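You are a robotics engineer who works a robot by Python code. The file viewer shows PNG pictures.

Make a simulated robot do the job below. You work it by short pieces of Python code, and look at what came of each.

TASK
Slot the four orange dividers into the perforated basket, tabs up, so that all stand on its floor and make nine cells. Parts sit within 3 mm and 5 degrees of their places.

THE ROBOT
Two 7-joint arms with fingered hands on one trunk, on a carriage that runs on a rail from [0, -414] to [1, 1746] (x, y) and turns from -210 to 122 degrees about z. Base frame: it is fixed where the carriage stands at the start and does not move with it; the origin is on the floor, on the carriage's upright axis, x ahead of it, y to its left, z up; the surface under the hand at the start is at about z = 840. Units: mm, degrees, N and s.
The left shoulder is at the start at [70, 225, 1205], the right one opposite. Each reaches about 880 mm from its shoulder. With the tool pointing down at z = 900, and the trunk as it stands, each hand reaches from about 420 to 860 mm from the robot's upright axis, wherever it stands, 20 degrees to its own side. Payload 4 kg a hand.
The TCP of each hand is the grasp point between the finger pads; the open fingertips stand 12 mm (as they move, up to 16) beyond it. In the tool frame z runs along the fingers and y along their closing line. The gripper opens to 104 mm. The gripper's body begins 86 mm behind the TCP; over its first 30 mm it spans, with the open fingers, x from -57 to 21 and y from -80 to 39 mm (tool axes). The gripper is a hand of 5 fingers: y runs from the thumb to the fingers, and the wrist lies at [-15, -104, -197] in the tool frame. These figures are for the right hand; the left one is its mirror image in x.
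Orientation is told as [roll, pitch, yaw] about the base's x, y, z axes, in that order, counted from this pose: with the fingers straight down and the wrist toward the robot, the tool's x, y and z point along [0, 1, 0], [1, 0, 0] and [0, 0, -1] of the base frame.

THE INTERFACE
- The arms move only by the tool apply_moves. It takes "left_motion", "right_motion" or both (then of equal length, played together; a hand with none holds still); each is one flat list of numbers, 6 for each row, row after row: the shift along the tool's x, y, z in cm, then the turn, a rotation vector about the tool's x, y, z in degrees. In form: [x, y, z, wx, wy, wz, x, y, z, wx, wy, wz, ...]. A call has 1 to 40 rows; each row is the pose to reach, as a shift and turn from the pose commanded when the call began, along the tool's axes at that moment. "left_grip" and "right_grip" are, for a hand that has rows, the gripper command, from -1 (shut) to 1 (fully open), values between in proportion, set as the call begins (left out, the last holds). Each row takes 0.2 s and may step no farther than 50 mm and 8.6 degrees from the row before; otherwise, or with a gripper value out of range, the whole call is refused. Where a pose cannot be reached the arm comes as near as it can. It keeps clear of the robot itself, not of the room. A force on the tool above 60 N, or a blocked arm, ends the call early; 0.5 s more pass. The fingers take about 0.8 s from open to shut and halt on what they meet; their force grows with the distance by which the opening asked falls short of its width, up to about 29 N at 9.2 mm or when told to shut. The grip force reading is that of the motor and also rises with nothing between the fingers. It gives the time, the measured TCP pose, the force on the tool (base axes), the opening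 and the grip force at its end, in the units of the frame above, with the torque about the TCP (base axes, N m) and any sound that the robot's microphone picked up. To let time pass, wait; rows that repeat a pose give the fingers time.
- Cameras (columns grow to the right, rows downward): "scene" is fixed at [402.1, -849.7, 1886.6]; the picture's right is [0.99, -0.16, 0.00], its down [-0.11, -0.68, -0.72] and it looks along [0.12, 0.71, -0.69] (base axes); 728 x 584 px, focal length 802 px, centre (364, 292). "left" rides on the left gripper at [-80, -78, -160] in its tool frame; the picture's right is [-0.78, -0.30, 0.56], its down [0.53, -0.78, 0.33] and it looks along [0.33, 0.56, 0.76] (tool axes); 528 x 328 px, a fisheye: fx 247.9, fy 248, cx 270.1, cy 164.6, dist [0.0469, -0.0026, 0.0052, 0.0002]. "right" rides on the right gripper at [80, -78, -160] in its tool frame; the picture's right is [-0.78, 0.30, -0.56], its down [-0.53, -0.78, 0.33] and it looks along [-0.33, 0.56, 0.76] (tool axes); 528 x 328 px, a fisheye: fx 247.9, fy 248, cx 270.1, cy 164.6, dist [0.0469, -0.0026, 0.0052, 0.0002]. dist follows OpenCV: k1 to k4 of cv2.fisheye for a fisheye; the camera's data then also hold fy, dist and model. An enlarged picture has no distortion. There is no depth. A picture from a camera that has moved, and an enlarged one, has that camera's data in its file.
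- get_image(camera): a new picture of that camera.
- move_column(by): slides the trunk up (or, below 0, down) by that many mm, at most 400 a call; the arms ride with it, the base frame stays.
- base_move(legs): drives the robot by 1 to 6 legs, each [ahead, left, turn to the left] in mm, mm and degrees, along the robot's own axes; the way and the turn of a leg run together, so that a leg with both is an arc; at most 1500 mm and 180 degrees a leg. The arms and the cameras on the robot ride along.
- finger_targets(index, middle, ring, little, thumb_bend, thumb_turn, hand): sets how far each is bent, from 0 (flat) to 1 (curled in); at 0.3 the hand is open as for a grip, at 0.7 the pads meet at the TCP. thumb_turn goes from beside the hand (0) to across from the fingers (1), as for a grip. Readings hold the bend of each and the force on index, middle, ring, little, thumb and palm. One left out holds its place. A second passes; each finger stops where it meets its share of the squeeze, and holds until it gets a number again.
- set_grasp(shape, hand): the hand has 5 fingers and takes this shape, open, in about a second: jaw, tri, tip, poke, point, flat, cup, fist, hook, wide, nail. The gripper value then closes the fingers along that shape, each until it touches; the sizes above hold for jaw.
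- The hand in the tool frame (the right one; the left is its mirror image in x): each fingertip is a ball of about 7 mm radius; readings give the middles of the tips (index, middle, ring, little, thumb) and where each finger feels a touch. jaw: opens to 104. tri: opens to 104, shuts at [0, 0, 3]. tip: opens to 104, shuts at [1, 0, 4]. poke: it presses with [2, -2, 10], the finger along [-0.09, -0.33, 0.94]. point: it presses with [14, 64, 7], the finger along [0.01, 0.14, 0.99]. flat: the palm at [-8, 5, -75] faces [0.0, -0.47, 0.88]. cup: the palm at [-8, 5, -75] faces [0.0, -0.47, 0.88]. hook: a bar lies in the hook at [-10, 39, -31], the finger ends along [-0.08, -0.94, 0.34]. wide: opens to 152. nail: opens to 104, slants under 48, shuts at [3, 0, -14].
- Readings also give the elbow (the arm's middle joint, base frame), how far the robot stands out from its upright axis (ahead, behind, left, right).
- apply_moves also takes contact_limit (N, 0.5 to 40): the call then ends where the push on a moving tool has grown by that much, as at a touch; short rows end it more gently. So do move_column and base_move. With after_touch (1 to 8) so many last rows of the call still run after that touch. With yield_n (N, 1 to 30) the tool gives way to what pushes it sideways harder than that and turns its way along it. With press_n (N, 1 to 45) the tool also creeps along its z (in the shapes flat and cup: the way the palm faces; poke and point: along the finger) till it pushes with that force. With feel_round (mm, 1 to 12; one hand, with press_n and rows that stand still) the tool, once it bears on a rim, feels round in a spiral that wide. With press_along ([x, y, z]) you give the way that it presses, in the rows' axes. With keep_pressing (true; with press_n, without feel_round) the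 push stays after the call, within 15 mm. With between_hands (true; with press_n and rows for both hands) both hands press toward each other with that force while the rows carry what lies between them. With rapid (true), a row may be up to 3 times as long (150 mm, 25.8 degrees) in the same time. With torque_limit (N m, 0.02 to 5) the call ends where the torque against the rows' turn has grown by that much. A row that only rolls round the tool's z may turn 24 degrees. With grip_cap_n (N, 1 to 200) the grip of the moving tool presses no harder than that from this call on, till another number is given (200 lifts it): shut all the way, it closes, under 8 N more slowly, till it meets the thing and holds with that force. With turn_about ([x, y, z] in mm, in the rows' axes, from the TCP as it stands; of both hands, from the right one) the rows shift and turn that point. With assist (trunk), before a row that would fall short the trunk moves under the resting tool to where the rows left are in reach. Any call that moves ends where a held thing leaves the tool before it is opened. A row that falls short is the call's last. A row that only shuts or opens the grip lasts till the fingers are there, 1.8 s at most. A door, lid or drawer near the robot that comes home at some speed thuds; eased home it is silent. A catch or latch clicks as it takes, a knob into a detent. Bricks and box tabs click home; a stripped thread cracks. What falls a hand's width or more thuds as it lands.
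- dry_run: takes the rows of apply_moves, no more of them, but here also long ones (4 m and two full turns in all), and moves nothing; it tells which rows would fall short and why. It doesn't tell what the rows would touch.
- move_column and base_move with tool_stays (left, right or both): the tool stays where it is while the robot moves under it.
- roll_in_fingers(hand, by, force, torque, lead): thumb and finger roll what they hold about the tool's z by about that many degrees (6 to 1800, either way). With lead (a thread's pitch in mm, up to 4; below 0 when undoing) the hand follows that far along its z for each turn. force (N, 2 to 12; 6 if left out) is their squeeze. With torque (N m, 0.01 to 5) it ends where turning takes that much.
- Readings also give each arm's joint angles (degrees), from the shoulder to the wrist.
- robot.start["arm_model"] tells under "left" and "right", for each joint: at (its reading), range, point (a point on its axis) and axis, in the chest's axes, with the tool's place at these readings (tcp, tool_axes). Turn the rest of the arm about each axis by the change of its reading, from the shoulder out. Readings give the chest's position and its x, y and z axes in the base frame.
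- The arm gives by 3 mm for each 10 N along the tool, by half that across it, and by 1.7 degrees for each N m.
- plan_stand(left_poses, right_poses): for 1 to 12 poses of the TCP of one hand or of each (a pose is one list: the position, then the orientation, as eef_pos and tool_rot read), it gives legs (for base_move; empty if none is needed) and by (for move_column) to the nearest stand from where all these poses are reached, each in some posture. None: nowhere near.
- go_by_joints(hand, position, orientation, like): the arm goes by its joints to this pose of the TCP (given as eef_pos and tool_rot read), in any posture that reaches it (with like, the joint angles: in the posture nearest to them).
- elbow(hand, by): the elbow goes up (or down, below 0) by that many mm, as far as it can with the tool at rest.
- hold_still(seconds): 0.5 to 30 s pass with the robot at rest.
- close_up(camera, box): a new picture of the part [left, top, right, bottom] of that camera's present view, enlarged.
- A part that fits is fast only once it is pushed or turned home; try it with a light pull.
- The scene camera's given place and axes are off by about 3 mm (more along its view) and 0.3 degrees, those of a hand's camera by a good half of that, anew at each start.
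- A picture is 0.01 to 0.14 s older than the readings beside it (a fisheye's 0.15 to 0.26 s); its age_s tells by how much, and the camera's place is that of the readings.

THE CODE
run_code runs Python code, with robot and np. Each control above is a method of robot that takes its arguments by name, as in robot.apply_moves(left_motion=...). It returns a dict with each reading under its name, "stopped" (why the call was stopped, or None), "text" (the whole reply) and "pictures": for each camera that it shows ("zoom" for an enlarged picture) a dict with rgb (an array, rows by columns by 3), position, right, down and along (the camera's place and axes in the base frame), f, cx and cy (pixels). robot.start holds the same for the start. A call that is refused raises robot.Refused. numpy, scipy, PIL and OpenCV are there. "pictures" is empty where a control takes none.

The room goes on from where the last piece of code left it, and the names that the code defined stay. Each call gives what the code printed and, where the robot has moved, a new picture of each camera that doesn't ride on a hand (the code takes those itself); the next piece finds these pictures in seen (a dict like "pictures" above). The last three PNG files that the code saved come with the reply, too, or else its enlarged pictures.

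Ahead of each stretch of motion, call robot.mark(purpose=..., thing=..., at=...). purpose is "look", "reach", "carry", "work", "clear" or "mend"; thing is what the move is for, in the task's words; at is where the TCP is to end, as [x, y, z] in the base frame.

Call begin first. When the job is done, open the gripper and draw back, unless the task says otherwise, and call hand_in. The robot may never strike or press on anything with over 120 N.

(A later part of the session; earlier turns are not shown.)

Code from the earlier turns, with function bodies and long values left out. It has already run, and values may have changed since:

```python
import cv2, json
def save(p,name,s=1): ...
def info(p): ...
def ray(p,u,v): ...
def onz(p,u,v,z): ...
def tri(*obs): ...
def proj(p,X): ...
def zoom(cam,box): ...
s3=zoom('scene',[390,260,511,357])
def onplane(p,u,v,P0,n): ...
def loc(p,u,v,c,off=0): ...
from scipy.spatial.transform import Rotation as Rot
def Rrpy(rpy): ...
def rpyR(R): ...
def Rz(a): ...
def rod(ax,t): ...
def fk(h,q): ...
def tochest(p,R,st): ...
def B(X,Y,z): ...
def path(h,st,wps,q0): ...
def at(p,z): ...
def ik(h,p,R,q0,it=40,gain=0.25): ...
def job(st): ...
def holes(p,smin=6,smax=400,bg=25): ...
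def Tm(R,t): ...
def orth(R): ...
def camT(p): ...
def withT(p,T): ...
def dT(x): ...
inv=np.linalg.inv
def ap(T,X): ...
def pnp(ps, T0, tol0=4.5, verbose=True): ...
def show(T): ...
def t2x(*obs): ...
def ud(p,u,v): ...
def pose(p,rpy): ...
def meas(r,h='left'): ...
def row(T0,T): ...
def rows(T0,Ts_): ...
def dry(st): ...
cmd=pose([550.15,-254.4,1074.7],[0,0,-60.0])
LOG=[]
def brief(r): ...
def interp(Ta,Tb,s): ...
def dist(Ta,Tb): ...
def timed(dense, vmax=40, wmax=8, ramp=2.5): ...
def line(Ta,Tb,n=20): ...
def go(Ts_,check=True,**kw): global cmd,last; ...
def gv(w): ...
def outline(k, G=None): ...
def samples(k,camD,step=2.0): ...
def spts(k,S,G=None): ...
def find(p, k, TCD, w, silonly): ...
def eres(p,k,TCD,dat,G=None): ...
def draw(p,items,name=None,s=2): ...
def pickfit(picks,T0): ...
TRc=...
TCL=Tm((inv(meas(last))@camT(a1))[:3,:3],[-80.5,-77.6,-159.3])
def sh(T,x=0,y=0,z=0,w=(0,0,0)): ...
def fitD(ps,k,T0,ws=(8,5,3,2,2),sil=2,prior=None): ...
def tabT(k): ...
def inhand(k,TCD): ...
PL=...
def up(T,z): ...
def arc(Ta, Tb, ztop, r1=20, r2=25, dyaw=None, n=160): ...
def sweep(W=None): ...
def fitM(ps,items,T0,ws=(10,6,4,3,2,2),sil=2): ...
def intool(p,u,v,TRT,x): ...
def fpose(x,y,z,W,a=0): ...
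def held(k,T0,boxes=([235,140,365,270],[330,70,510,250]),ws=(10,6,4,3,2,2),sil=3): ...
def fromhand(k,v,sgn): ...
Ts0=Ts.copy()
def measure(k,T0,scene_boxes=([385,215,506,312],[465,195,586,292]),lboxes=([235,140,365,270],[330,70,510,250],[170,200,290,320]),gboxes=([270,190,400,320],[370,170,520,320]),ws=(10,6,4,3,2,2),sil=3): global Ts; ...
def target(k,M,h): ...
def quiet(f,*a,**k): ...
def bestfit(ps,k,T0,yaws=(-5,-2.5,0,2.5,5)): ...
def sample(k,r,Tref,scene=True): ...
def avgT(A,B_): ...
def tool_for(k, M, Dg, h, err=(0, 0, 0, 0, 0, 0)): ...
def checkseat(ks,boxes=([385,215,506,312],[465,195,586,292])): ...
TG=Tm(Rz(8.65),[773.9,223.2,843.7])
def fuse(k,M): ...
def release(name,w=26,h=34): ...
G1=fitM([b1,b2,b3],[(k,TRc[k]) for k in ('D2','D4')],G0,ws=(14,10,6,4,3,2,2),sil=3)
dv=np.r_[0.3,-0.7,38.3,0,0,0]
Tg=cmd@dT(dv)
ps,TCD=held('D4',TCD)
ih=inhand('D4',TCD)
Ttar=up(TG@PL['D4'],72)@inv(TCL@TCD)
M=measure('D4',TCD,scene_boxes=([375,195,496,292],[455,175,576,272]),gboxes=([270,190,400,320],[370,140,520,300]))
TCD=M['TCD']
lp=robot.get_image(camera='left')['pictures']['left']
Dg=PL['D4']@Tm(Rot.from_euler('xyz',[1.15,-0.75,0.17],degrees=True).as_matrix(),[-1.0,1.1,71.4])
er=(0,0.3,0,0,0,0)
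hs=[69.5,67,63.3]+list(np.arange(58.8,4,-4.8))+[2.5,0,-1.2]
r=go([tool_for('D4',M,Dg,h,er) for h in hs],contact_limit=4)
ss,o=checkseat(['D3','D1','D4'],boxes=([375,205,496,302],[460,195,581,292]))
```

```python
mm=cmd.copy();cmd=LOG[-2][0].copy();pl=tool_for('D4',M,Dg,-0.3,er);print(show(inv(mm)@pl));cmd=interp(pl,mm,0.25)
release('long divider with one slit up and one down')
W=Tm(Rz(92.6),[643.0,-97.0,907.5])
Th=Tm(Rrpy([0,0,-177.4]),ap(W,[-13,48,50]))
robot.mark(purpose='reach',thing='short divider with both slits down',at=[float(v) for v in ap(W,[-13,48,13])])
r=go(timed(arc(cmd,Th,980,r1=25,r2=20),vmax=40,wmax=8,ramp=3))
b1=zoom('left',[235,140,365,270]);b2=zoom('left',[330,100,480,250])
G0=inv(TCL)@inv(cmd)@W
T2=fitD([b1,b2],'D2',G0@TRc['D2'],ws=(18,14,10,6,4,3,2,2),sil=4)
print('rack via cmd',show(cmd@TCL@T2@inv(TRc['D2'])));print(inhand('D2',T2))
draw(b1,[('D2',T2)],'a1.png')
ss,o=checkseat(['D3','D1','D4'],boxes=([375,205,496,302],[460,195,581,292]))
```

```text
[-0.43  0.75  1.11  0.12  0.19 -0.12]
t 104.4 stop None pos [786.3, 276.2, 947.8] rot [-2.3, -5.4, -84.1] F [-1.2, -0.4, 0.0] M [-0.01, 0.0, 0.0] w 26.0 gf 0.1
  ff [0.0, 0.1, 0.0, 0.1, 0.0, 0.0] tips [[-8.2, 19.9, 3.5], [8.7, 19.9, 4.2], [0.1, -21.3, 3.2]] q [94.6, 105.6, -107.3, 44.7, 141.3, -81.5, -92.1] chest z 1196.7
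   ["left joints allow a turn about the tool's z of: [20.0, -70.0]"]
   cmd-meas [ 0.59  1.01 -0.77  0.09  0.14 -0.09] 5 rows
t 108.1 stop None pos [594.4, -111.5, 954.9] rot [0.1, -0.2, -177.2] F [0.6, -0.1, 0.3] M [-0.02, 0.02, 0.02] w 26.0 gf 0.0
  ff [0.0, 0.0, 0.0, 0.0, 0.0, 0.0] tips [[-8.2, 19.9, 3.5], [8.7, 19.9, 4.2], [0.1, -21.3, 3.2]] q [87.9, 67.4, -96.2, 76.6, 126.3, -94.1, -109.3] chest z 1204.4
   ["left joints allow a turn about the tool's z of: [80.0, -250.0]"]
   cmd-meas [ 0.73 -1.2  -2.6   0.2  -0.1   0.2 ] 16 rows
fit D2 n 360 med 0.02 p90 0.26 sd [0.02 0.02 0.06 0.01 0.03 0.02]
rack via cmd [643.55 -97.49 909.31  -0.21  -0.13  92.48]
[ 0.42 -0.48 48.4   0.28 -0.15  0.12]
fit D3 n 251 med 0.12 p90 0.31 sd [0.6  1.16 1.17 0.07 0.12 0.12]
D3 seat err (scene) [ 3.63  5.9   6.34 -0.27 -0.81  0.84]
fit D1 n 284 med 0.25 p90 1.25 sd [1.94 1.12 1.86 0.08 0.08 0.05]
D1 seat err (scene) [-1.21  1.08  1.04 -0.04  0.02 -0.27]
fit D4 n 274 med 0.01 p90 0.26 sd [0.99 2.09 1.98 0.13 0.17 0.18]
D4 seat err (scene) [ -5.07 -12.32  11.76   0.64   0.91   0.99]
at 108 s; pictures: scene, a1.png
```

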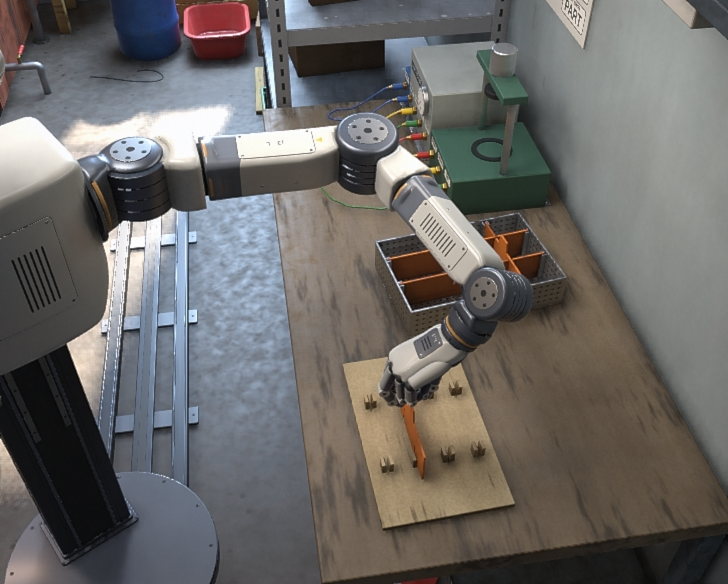

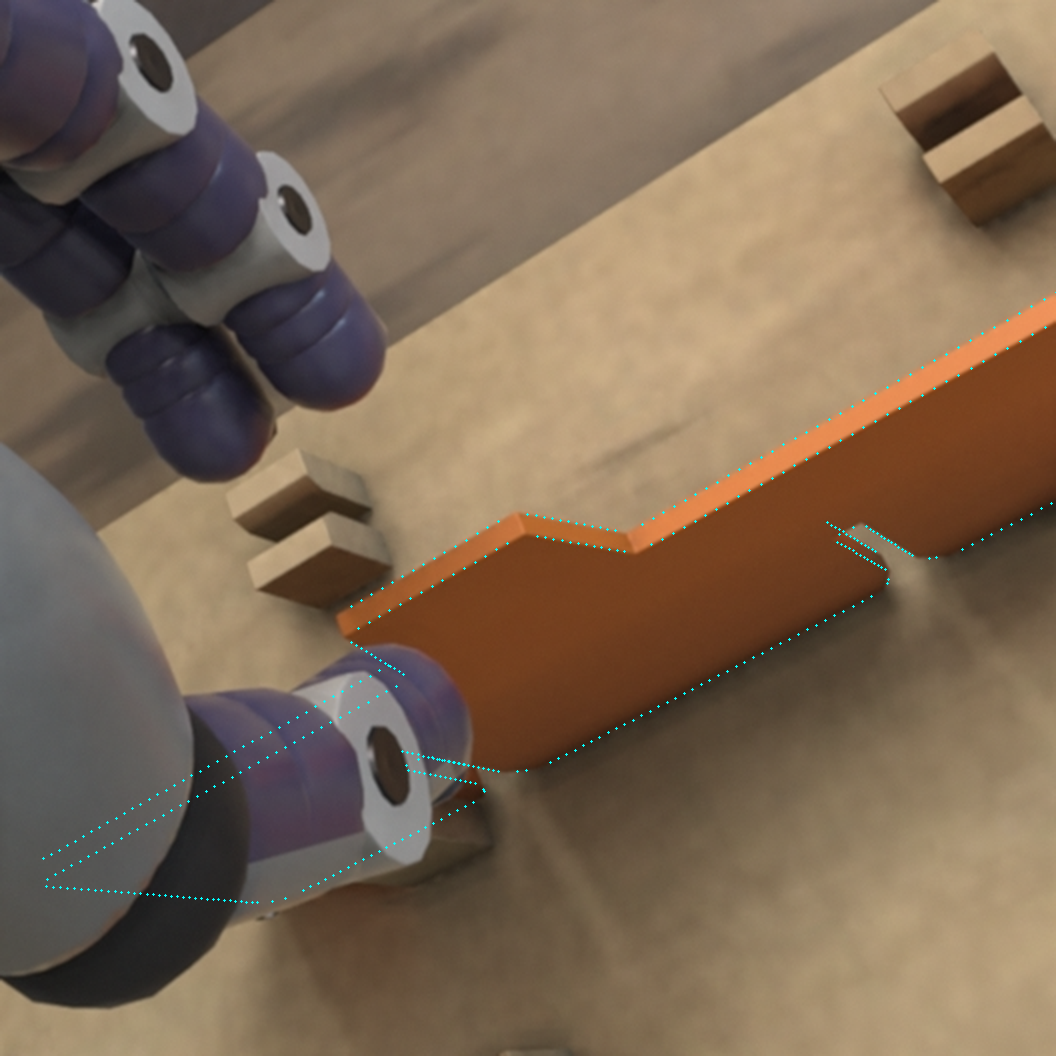

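```python
dv=np.r_[-0.6,0.3,35.8,0,0,0]
r=go(timed(line(cmd,cmd@dT(dv)),vmax=14,ramp=1.5))
r=go([cmd.copy()],left_grip=-1,grip_cap_n=10)
TCD=inv(TCL)@inv(dT(dv))@TCL@T2
ps,TCD=held('D2',TCD)
draw(ps[0],[('D2',TCD)],'a1.png');print(r['left_bend'])
Ttar=up(TG@PL['D2'],72)@inv(TCL@TCD);print(Ttar[:3,3],rpyR(Ttar[:3,:3]))
pth=timed(arc(up(cmd,32),Ttar,1020,r1=14,r2=22,dyaw=186),vmax=28,wmax=7.5,ramp=4);print(len(pth))
print(robot.dry_run(left_motion=rows(cmd,[up(cmd,32)]+pth+[up(Ttar,-72)]))['text'])
```

```text
t 109.5 stop None pos [595.5, -109.8, 920.0] rot [0.1, -0.2, -177.2] F [-0.6, -0.2, -0.6] M [0.0, 0.01, 0.0] w 26.0 gf 0.1
  ff [0.1, 0.0, 0.1, 0.1, 0.1, 0.1] tips [[-8.2, 19.9, 3.5], [8.7, 19.9, 4.2], [0.1, -21.3, 3.2]] q [83.6, 66.5, -96.4, 75.2, 125.7, -90.7, -112.1] chest z 1204.4
   ["left joints allow a turn about the tool's z of: [80.0, -250.0]"]
   cmd-meas [ 1.77  0.28 -1.7   0.2  -0.1   0.2 ] 5 rows
t 111.1 stop None pos [595.7, -109.7, 920.0] rot [0.1, -0.2, -177.2] F [0.7, 0.1, 0.3] M [-0.02, 0.02, 0.05] w 0.1 gf 10.1
  ff [2.6, 4.0, 0.0, 0.1, 6.5, 0.1] tips [[-7.8, 6.6, 3.5], [7.9, 7.5, 3.5], [0.0, -7.3, 3.7]] q [83.7, 66.5, -96.4, 75.3, 125.7, -90.7, -112.0] chest z 1204.3
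   ['left_touch: [[-7.9, 1.3, 4.8], [8.1, 0.9, 3.9], -, -, [0.6, -1.1, 3.1]]', "left joints allow a turn about the tool's z of: [80.0, -250.0]"]
   cmd-meas [ 1.86  0.48 -1.7   0.2  -0.1   0.2 ] 1 rows
fit D2 n 373 med 0.05 p90 0.48 sd [0.02 0.02 0.05 0.01 0.02 0.01]
in hand [ 0.08 -1.21 13.1  -0.15 -0.23  0.18]
[0.7, 0.7, 0.96, 0.97, 0.7, 1.0]
[737.9  233.37 988.79] [0.23 0.15 8.83]
32
left hand would fall short: row 30, 31, 32, 33, 34 (row 30: joint 6, 7 at its end (1 is at the shoulder); short by 7.0 mm and 158.0 degrees; another posture of the arm reaches the last pose; with assist the robot looks for a place from which the rows are in reach)
left fingertips at the last pose, as now bent (base frame): [[746.0, 227.0, 912.0], [743.0, 243.0, 912.0], [727.0, 257.0, 973.0], [724.0, 268.0, 979.0], [731.0, 233.0, 913.0]]
at 111 s; pictures: scene, a1.png
```

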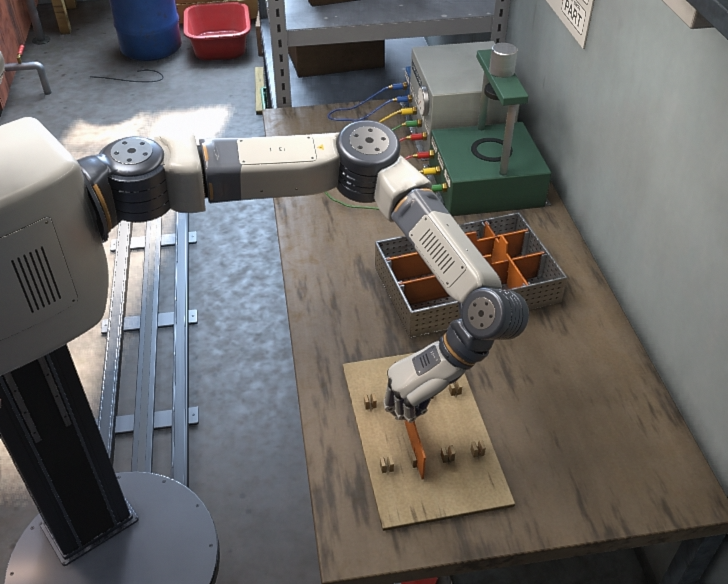

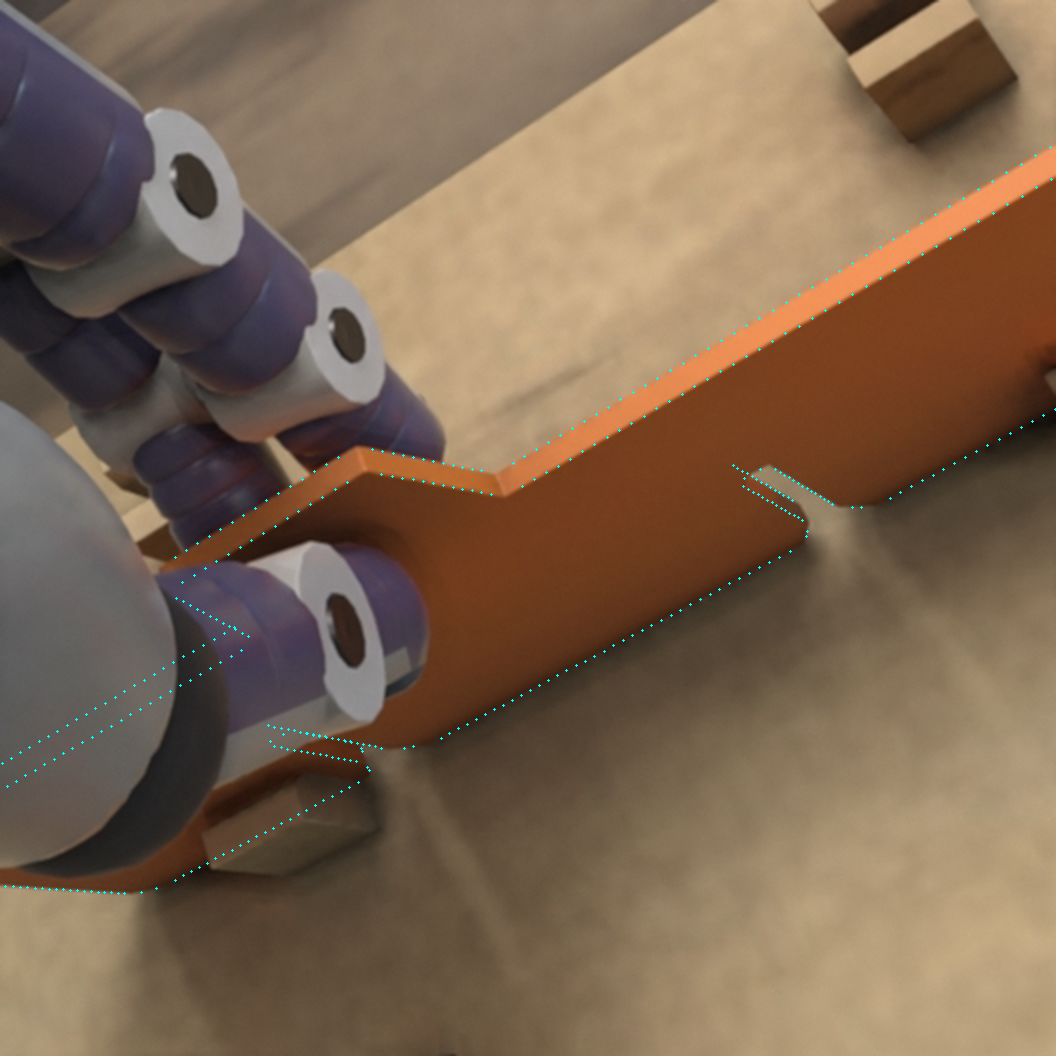

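```python
def rows(T0,Ts_):
    out=[];prev=np.zeros(3)
    for T in Ts_:
        rw=row(T0,T);v=np.array(rw[3:]);a=np.linalg.norm(v)
        if a>90:
            alt=v*(1-360/a)
            if np.linalg.norm(alt-prev)<np.linalg.norm(v-prev): v=alt
        prev=v;out+=[float(x) for x in rw[:3]]+[float(x) for x in v]
    return out
t=robot.dry_run(left_motion=rows(cmd,[up(cmd,32)]+pth+[up(Ttar,-72)]))['text'];print(t)
assert t.startswith('every')
robot.mark(purpose='carry',thing='short divider with both slits down',at=[738,233,917])
r=robot.finger_targets(ring=1.0,little=1.0,hand='left');brief(r)
assert r['left_finger forces'][4]>5.5
r=go([up(cmd,z) for z in (2,7,14,22,32)])
ps,TCD=held('D2',TCD);ih=inhand('D2',TCD)
assert r['left_finger forces'][4]>5.5 and np.abs(ih[3:]).max()<8 and abs(ih[2]-13.1)<2
Ttar=up(TG@PL['D2'],72)@inv(TCL@TCD);print(Ttar[:3,3],rpyR(Ttar[:3,:3]))
r=go(timed(arc(cmd,Ttar,1022,r1=14,r2=14,dyaw=186),vmax=26,wmax=7,ramp=4))
M=measure('D2',TCD,scene_boxes=([395,195,516,292],[405,225,526,322]),gboxes=([300,190,430,320],[370,140,520,300],[260,230,360,328]));TCD=M['TCD']
lp=robot.get_image(camera='left')['pictures']['left'];save(lp,'l.png',2);draw(M['ss'][0],[('D2',M['Tsd'])],'m1.png')
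```

```text
every row is in reach
left fingertips at the last pose, as now bent (base frame): [[746.0, 227.0, 912.0], [743.0, 243.0, 912.0], [727.0, 257.0, 973.0], [724.0, 268.0, 979.0], [731.0, 233.0, 913.0]]
t 112.0 stop None pos [595.5, -109.8, 920.2] rot [0.1, -0.2, -177.2] F [-0.5, 0.6, 0.0] M [-0.03, 0.01, -0.03] w 1.1 gf 9.6
  ff [4.0, 5.4, 0.0, 0.0, 9.3, 0.0] tips [[-8.5, 7.1, 3.4], [7.9, 7.5, 3.5], [0.6, -6.2, 2.9]] q [83.7, 66.5, -96.3, 75.3, 125.7, -90.7, -112.1] chest z 1204.4
   ['left_touch: [[-9.9, 1.5, 4.4], [8.7, 2.4, 4.6], -, -, [0.2, -1.4, 3.2]]']
t 113.4 stop None pos [593.7, -112.1, 953.2] rot [0.1, -0.1, -177.2] F [0.5, 0.0, -0.5] M [0.0, -0.01, -0.01] w 1.1 gf 8.9
  ff [4.2, 5.1, 0.0, 0.1, 9.2, 0.0] tips [[-8.5, 7.1, 3.4], [7.9, 7.5, 3.5], [0.6, -6.2, 2.9]] q [86.3, 67.5, -94.3, 76.7, 125.6, -94.1, -109.1] chest z 1204.4
   ['left_touch: [[-9.4, 2.2, 3.8], [8.9, 2.2, 4.2], -, -, [0.6, -1.4, 2.4]]', "left joints allow a turn about the tool's z of: [80.0, -250.0]"]
   cmd-meas [-0.44 -1.63 -0.5   0.1  -0.1   0.2 ] 5 rows
fit D2 n 426 med 0.01 p90 0.49 sd [0.02 0.02 0.05 0.01 0.02 0.01]
in hand [-0.1  -0.02 12.62  2.34 -1.65 -0.93]
[736.2  232.98 988.31] [ 1.67 -2.33  7.68]
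t 120.6 stop None pos [735.8, 233.7, 987.6] rot [1.8, -2.2, 7.6] F [0.4, 0.2, -0.8] M [0.03, -0.02, -0.01] w 1.0 gf 9.2
  ff [4.2, 5.0, 0.0, 0.1, 9.2, 0.0] tips [[-8.5, 7.1, 3.4], [7.9, 7.5, 3.5], [0.6, -6.2, 2.9]] q [81.2, 125.4, -90.5, 111.9, 55.4, -62.1, 65.6] chest z 1203.2
   ['left_touch: [[-9.1, 1.4, 4.7], [8.0, 1.6, 4.8], -, -, [-0.2, -0.8, 2.8]]', "left joints allow a turn about the tool's z of: [170.0, -130.0]"]
   cmd-meas [-0.75  0.33 -0.72 -0.13 -0.13 -0.09] 34 rows
fit D2 n 546 med 0.25 p90 0.51 sd [0.02 0.02 0.04 0.01 0.02 0.01]
in hand [-0.16 -0.12 12.81  3.11 -1.58 -1.12]
pnp n 171 rms 0.33
basket via cmd [773.89 223.8  843.77   0.03  -0.07   8.7 ] via cam [774.17 225.8  842.09   0.14   0.14   8.57]
pnp n 40 rms 0.24
basket by scene [774.26 224.29 838.16  -3.34  -0.38   7.9 ]
fit D2 n 682 med 0.23 p90 0.26 sd [0.43 0.23 0.41 0.01 0.02 0.01]
hand  err [ 0.56  0.03 71.76 -0.83  0.05  0.15] ends [ 0.51 -0.6  71.68] [ 0.51 -1.09 71.85]
scene err [13.16 -1.33 75.88 -1.27  3.39  0.51] ends [ 9.45 -1.85 70.39] [ 9.79 -3.54 81.62]
at 121 s; pictures: scene, l.png, m1.png
```

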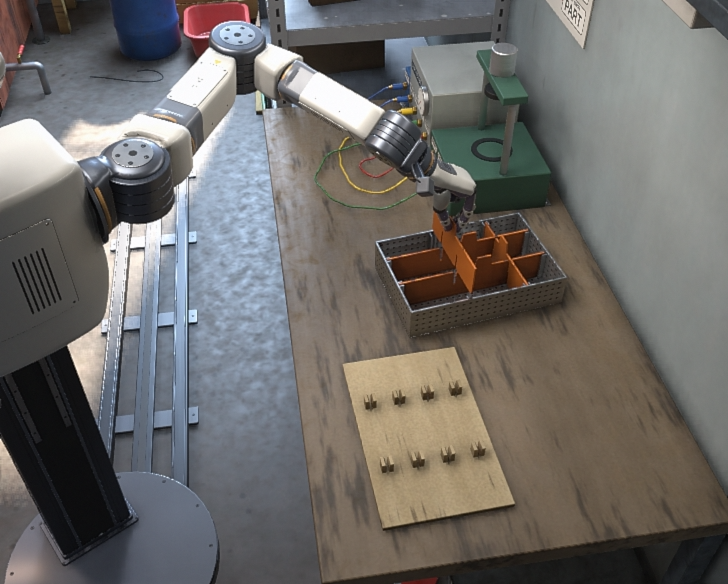

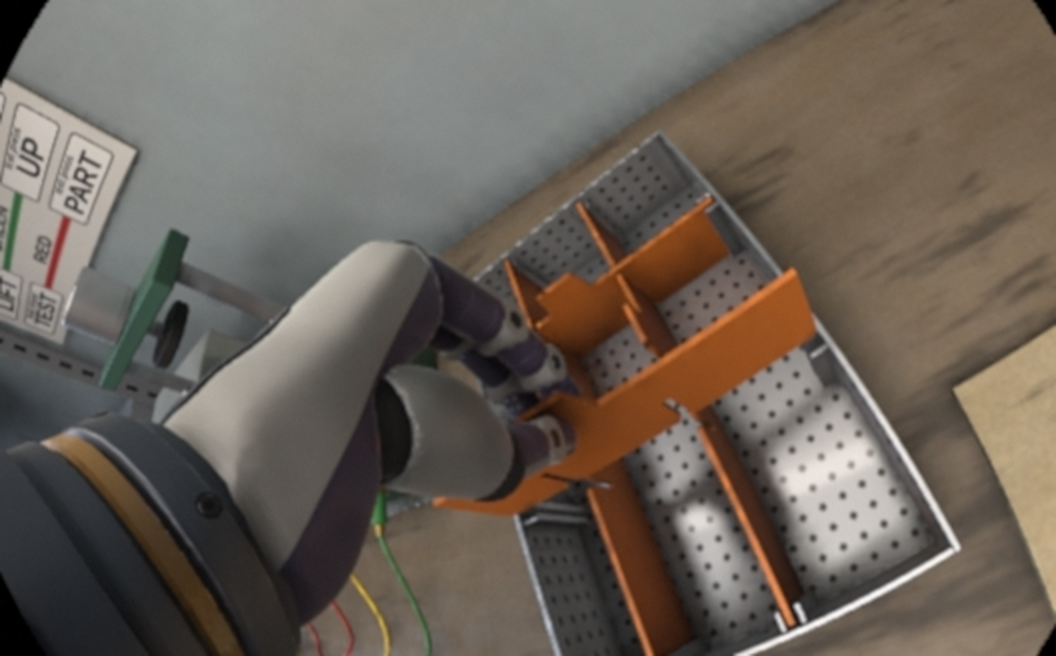

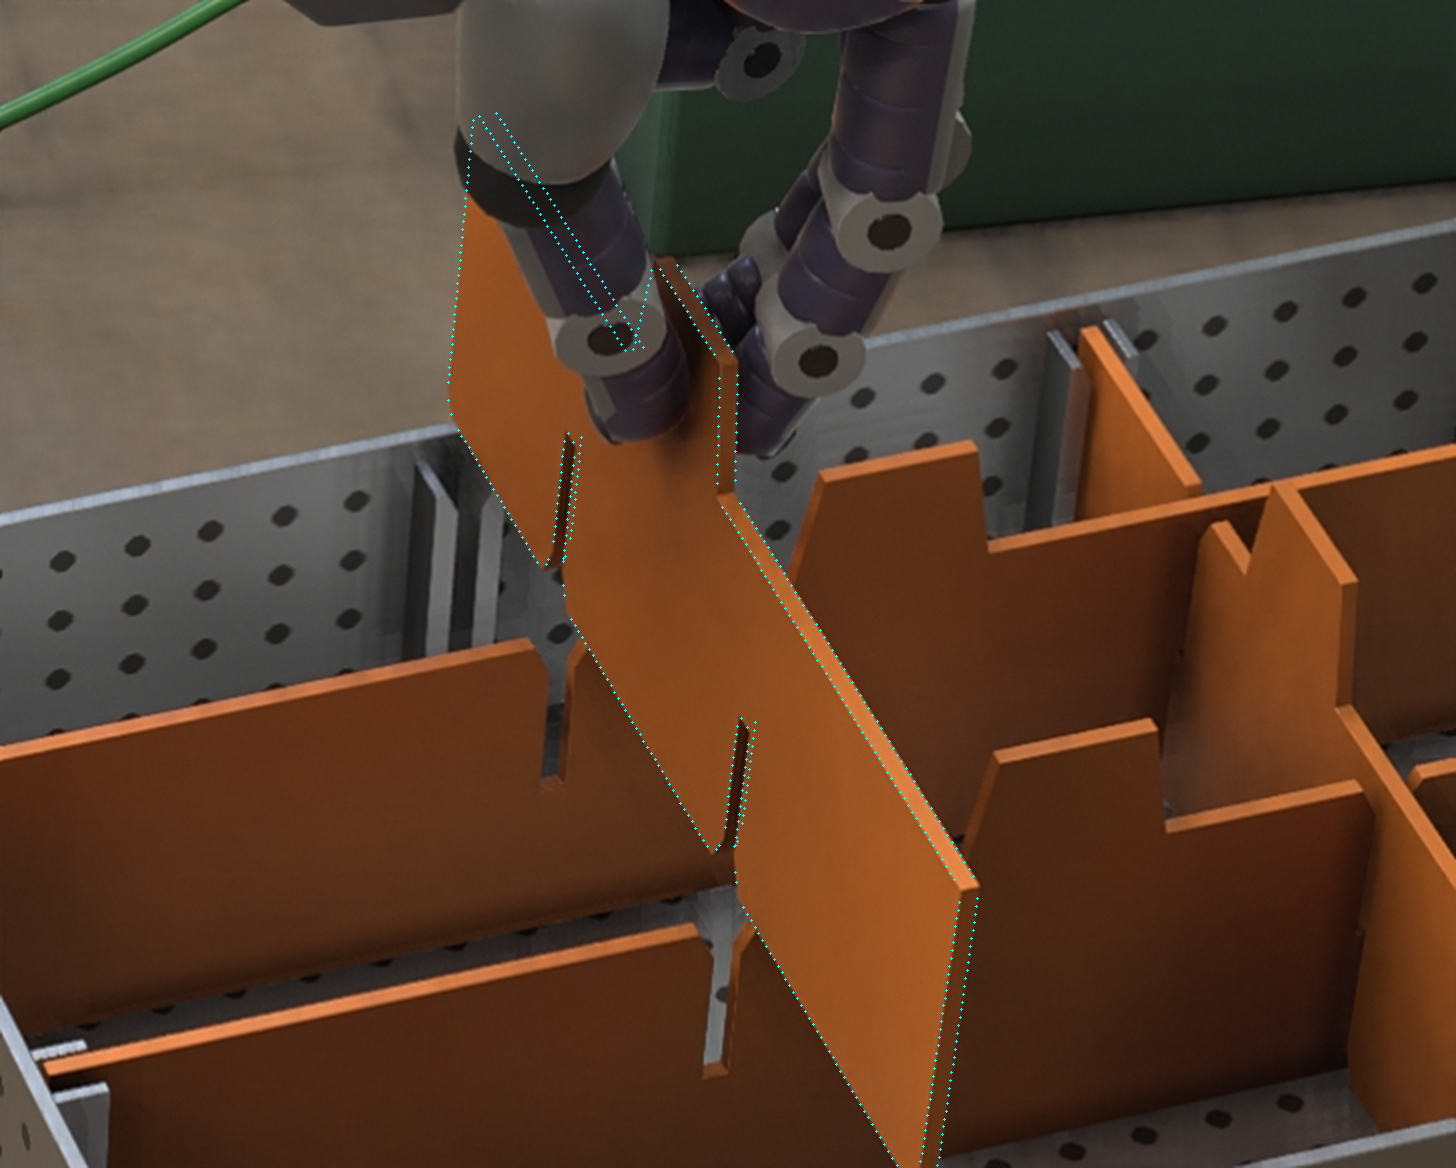

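```python
Ts=Ts0.copy();M['Ds']=Ts0@M['Tsd'];print('scene err',show(inv(PL['D2'])@M['Ds']),'hand',show(inv(PL['D2'])@M['Dg']))
ss,o=checkseat(['D3','D1','D4'],boxes=([375,205,496,302],[460,195,581,292]))
for k in ('D3','D4'):
    T=fitD(M['ps']+M['gs'],k,inv(M['Tl'])@PL[k],ws=(4,3,2,2),sil=0);print(k,show(inv(PL[k])@M['Tl']@T))
```

```text
scene err [ 1.61 -0.38 70.91 -0.87  0.14  0.1 ] hand [ 0.56  0.03 71.76 -0.83  0.05  0.15]
fit D3 n 514 med 0.24 p90 0.27 sd [0.21 0.4  0.4  0.03 0.04 0.04]
D3 seat err (scene) [ 0.25 -1.24 -0.74  0.15  0.08 -0.06]
fit D1 n 363 med 0.25 p90 1.03 sd [0.78 0.46 0.77 0.03 0.06 0.04]
D1 seat err (scene) [ 1.48 -0.5  -1.52 -0.02 -0.03 -0.23]
fit D4 n 517 med 0.24 p90 0.27 sd [0.21 0.43 0.4  0.03 0.03 0.03]
D4 seat err (scene) [-0.3  -0.28  0.58 -0.12  0.06  0.08]
fit D3 n 700 med 0.23 p90 0.5 sd [0.04 0.03 0.13 0.01 0.14 0.03]
D3 [ 0.02 -0.92 -1.15  0.31 -2.08  0.43]
fit D4 n 543 med 0.24 p90 0.99 sd [0.1  0.14 0.29 0.04 0.06 0.03]
D4 [-2.05 -2.43  5.84  0.44 -0.38 -0.16]
at 121 s; pictures: 316_zoom.png, 317_zoom.png
```

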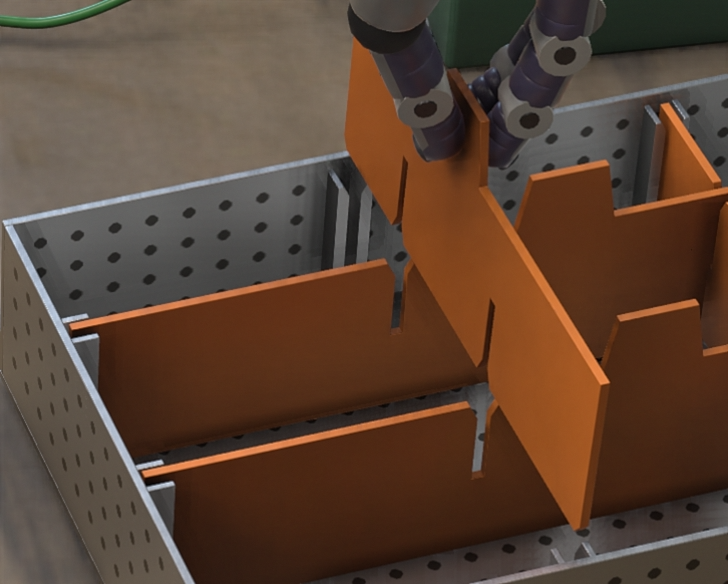

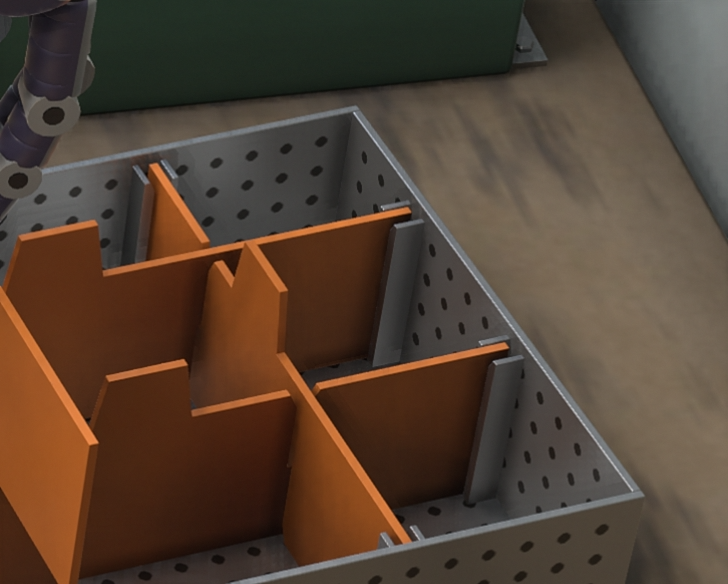

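```python
Dg=fuse('D2',M);er=(0,-0.3,0,0,0,0);M['TGc']=TG
hs=[69,66.5,63]+list(np.arange(58.5,4,-4.8))+[2.5,0,-1.2]
cprev=cmd.copy();plan=[tool_for('D2',M,Dg,h,er) for h in hs]
r=go(plan,contact_limit=4)
ss,o=checkseat(['D3','D1','D4','D2'],boxes=([395,215,516,312],[460,195,581,292]));draw(ss[0],[('D2',inv(Ts0)@PL['D2'])],'m1.png')
lp=robot.get_image(camera='left')['pictures']['left'];save(lp,'l.png',2)
```

```text
t 124.6 stop None pos [733.7, 234.4, 916.3] rot [1.4, -3.5, 7.5] F [-0.3, -0.2, 0.7] M [-0.02, -0.05, 0.01] w 1.0 gf 9.7
  ff [4.5, 5.0, 0.1, 0.1, 9.5, 0.0] tips [[-8.5, 7.1, 3.4], [7.9, 7.5, 3.5], [0.6, -6.2, 2.9]] q [83.6, 123.0, -104.8, 110.4, 43.7, -53.6, 75.9] chest z 1204.1
   ['left_touch: [[-9.6, 2.4, 4.5], [8.1, 2.7, 4.0], -, -, [-0.7, -0.6, 3.4]]', "left joints allow a turn about the tool's z of: [30.0, -120.0]"]
   cmd-meas [-0.64  1.97  0.24  0.32  0.2  -0.05] 18 rows
fit D3 n 629 med 0.23 p90 0.28 sd [0.26 0.48 0.48 0.03 0.04 0.04]
D3 seat err (scene) [ 0.25 -0.36  0.1   0.08 -0.02  0.03]
fit D1 n 500 med 0.25 p90 0.78 sd [0.6  0.35 0.58 0.02 0.05 0.03]
D1 seat err (scene) [ 0.74 -0.06 -0.81 -0.04 -0.07 -0.21]
fit D4 n 462 med 0.25 p90 0.29 sd [0.4  0.75 0.7  0.05 0.03 0.03]
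D4 seat err (scene) [-0.91 -1.34  1.6  -0.09  0.04  0.06]
fit D2 n 220 med 0.24 p90 0.33 sd [1.08 0.53 1.06 0.03 0.07 0.03]
D2 seat err (scene) [-0.36 -0.22 -0.27 -0.26 -0.09  0.03]
at 125 s; pictures: scene, m1.png, l.png
```

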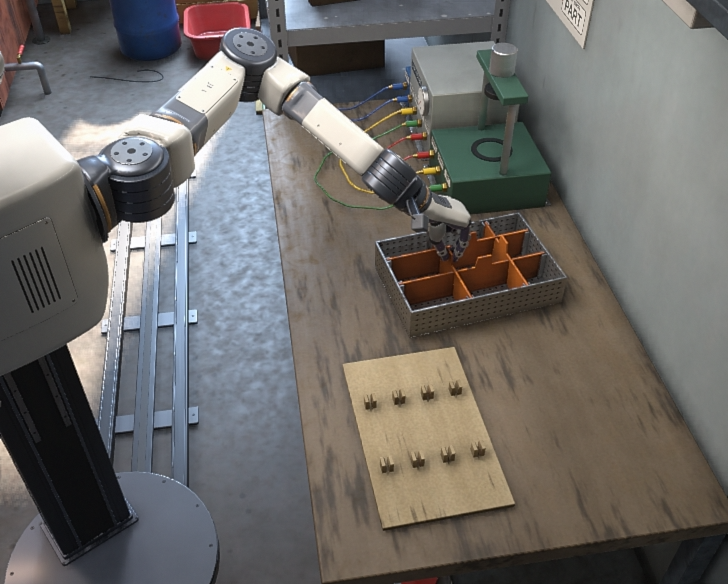

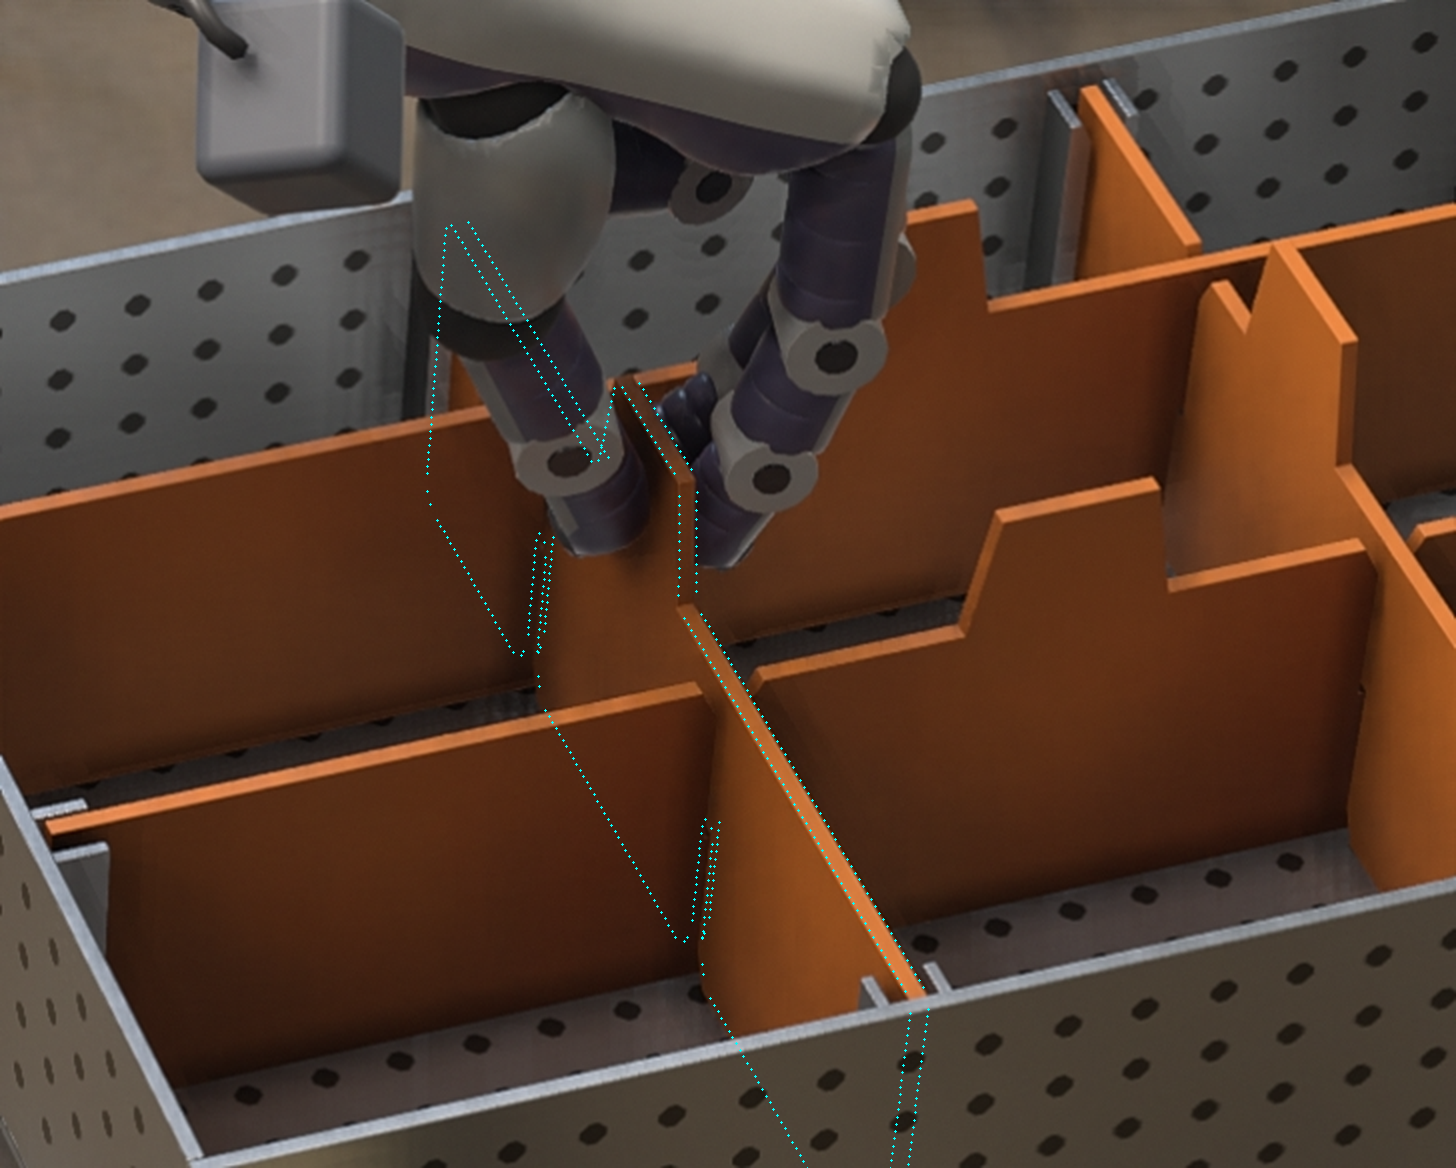

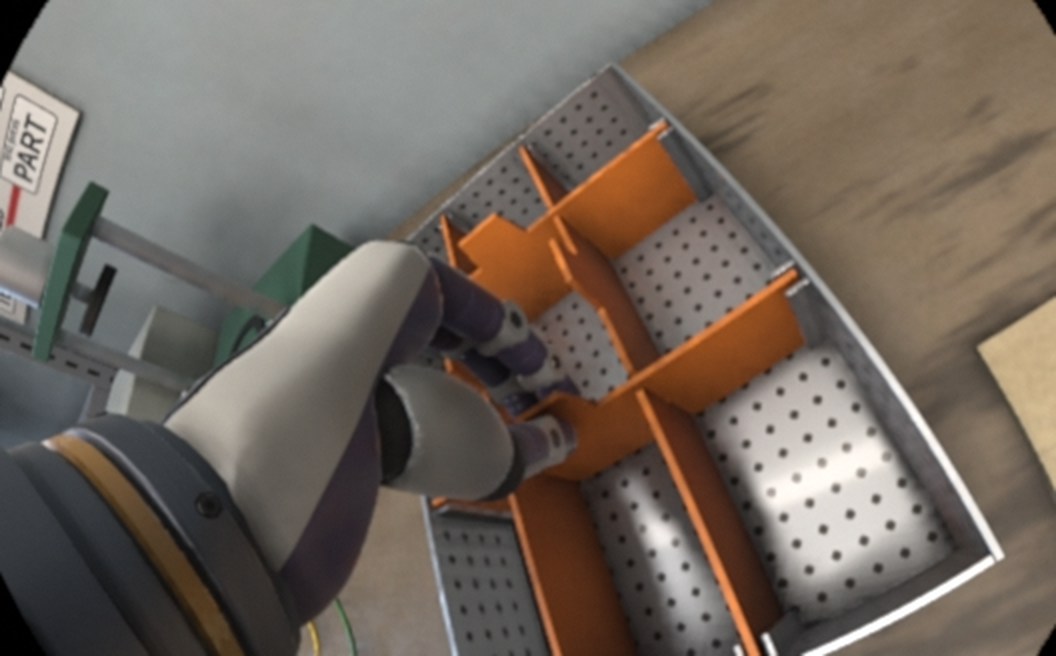

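```python
release('short divider with both slits down',h=38)
Te=pose([650,270,1050],[0,0,0])
robot.mark(purpose='clear',thing='basket with its four dividers',at=[650,270,1050])
r=go(timed(arc(cmd,Te,1050.01,r1=60,r2=1),vmax=35,wmax=6,ramp=2),left_grip=1)
ss,o=checkseat(['D3','D1','D4','D2'],boxes=([375,210,496,307],[460,200,581,297],[405,225,526,322]))
f1=zoom('scene',[365,195,580,345]);draw(f1,[],'m1.png')
f2=zoom('left',[230,50,450,270]);save(f2,'l.png',2)
print('basket now by scene vs start:');
g=lambda p:np.asarray(p['rgb']).astype(np.float32).mean(2)
s3n=zoom('scene',[390,260,511,357]);print(cv2.phaseCorrelate(g(s3)[310:420,140:700],g(s3n)[310:420,140:700]))
```

```text
t 126.9 stop None pos [735.7, 235.1, 955.2] rot [1.4, -3.5, 7.5] F [-0.2, 0.6, 0.2] M [0.0, 0.0, -0.02] w 26.7 gf 0.0
  ff [0.1, 0.0, 0.0, 0.0, 0.0, 0.1] tips [[-9.2, 20.2, 4.1], [9.0, 20.7, 4.1], [-0.5, -20.7, 3.4]] q [84.0, 124.8, -98.9, 111.9, 48.3, -57.9, 70.6] chest z 1208.9
   ["left joints allow a turn about the tool's z of: [210.0, -120.0]"]
   cmd-meas [-1.09 -0.16  1.    0.32  0.2  -0.05] 5 rows
t 128.8 stop None pos [649.3, 269.6, 1048.0] rot [0.1, 0.1, -0.2] F [-0.7, 0.1, -1.5] M [0.0, 0.0, -0.02] w 96.6 gf 0.0
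  ff [0.1, 0.0, 0.1, 0.0, 0.0, 0.0] tips [[-7.7, 58.9, 2.4], [9.0, 58.8, 4.0], [0.7, -59.2, 1.0]] q [83.7, 143.5, -80.9, 123.5, 71.6, -64.3, 46.0] chest z 1203.0
   ["left joints allow a turn about the tool's z of: [200.0, -130.0]"]
   cmd-meas [ 0.41  0.7  -2.   -0.1  -0.1  -0.2 ] 7 rows
fit D3 n 931 med 0.25 p90 0.25 sd [0.19 0.35 0.35 0.02 0.03 0.03]
D3 seat err (scene) [ 0.31 -0.27  0.21  0.09  0.02 -0.01]
fit D1 n 611 med 0.25 p90 0.76 sd [0.58 0.34 0.57 0.02 0.04 0.02]
D1 seat err (scene) [ 1.27 -0.38 -1.33 -0.04 -0.07 -0.22]
fit D4 n 899 med 0.25 p90 0.27 sd [0.19 0.39 0.36 0.03 0.02 0.02]
D4 seat err (scene) [-0.07  0.25  0.09 -0.08  0.01  0.02]
fit D2 n 565 med 0.24 p90 0.29 sd [0.71 0.34 0.7  0.02 0.05 0.02]
D2 seat err (scene) [ 1.11 -1.16  1.15  0.04 -0.02  0.01]
basket now by scene vs start:
((0.01944228719116836, 0.0004809333022635087), 0.991073481241862)
at 134 s; pictures: scene, m1.png, l.png
```

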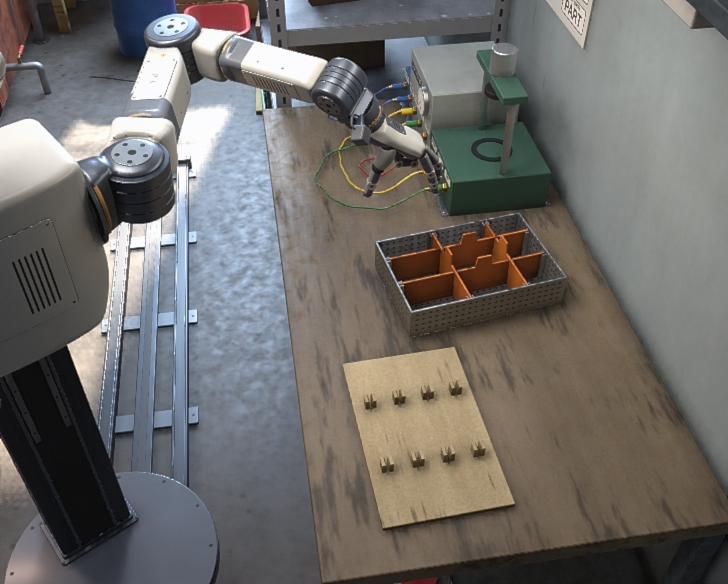

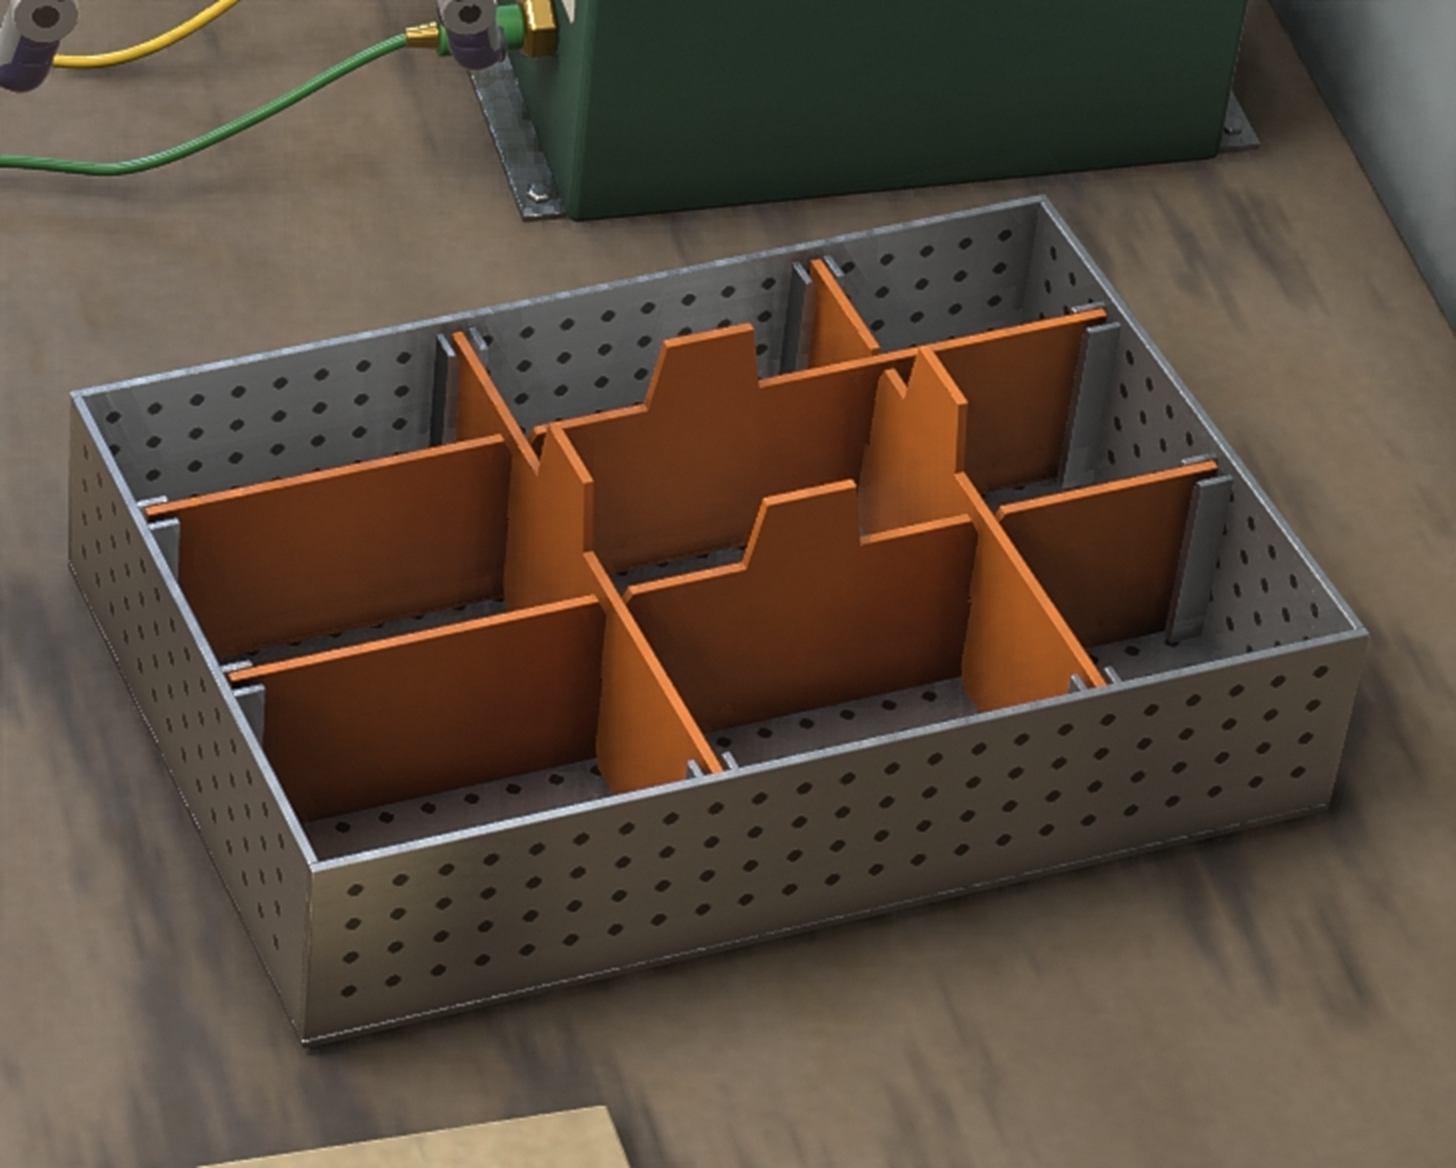

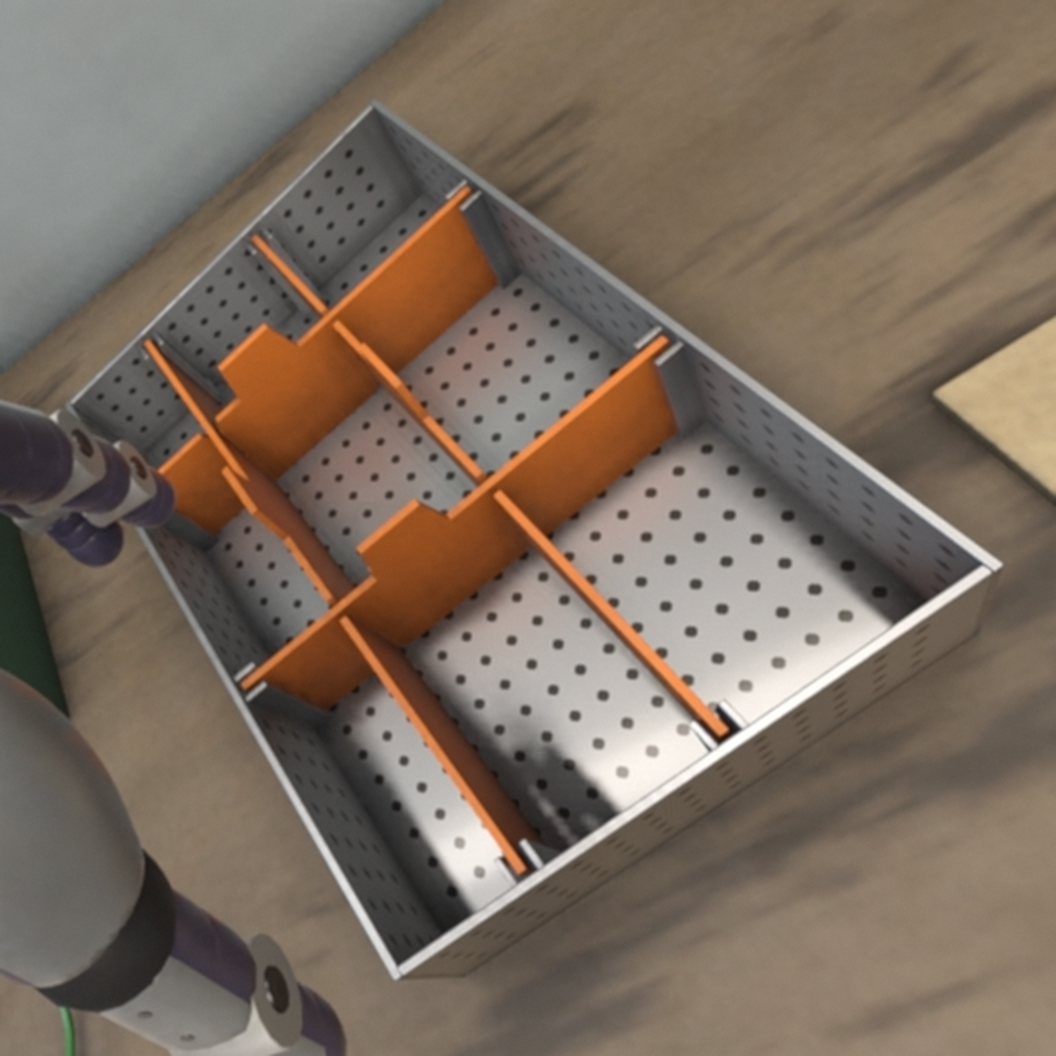

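Request:
hand_in()

```text
Handed in.
```

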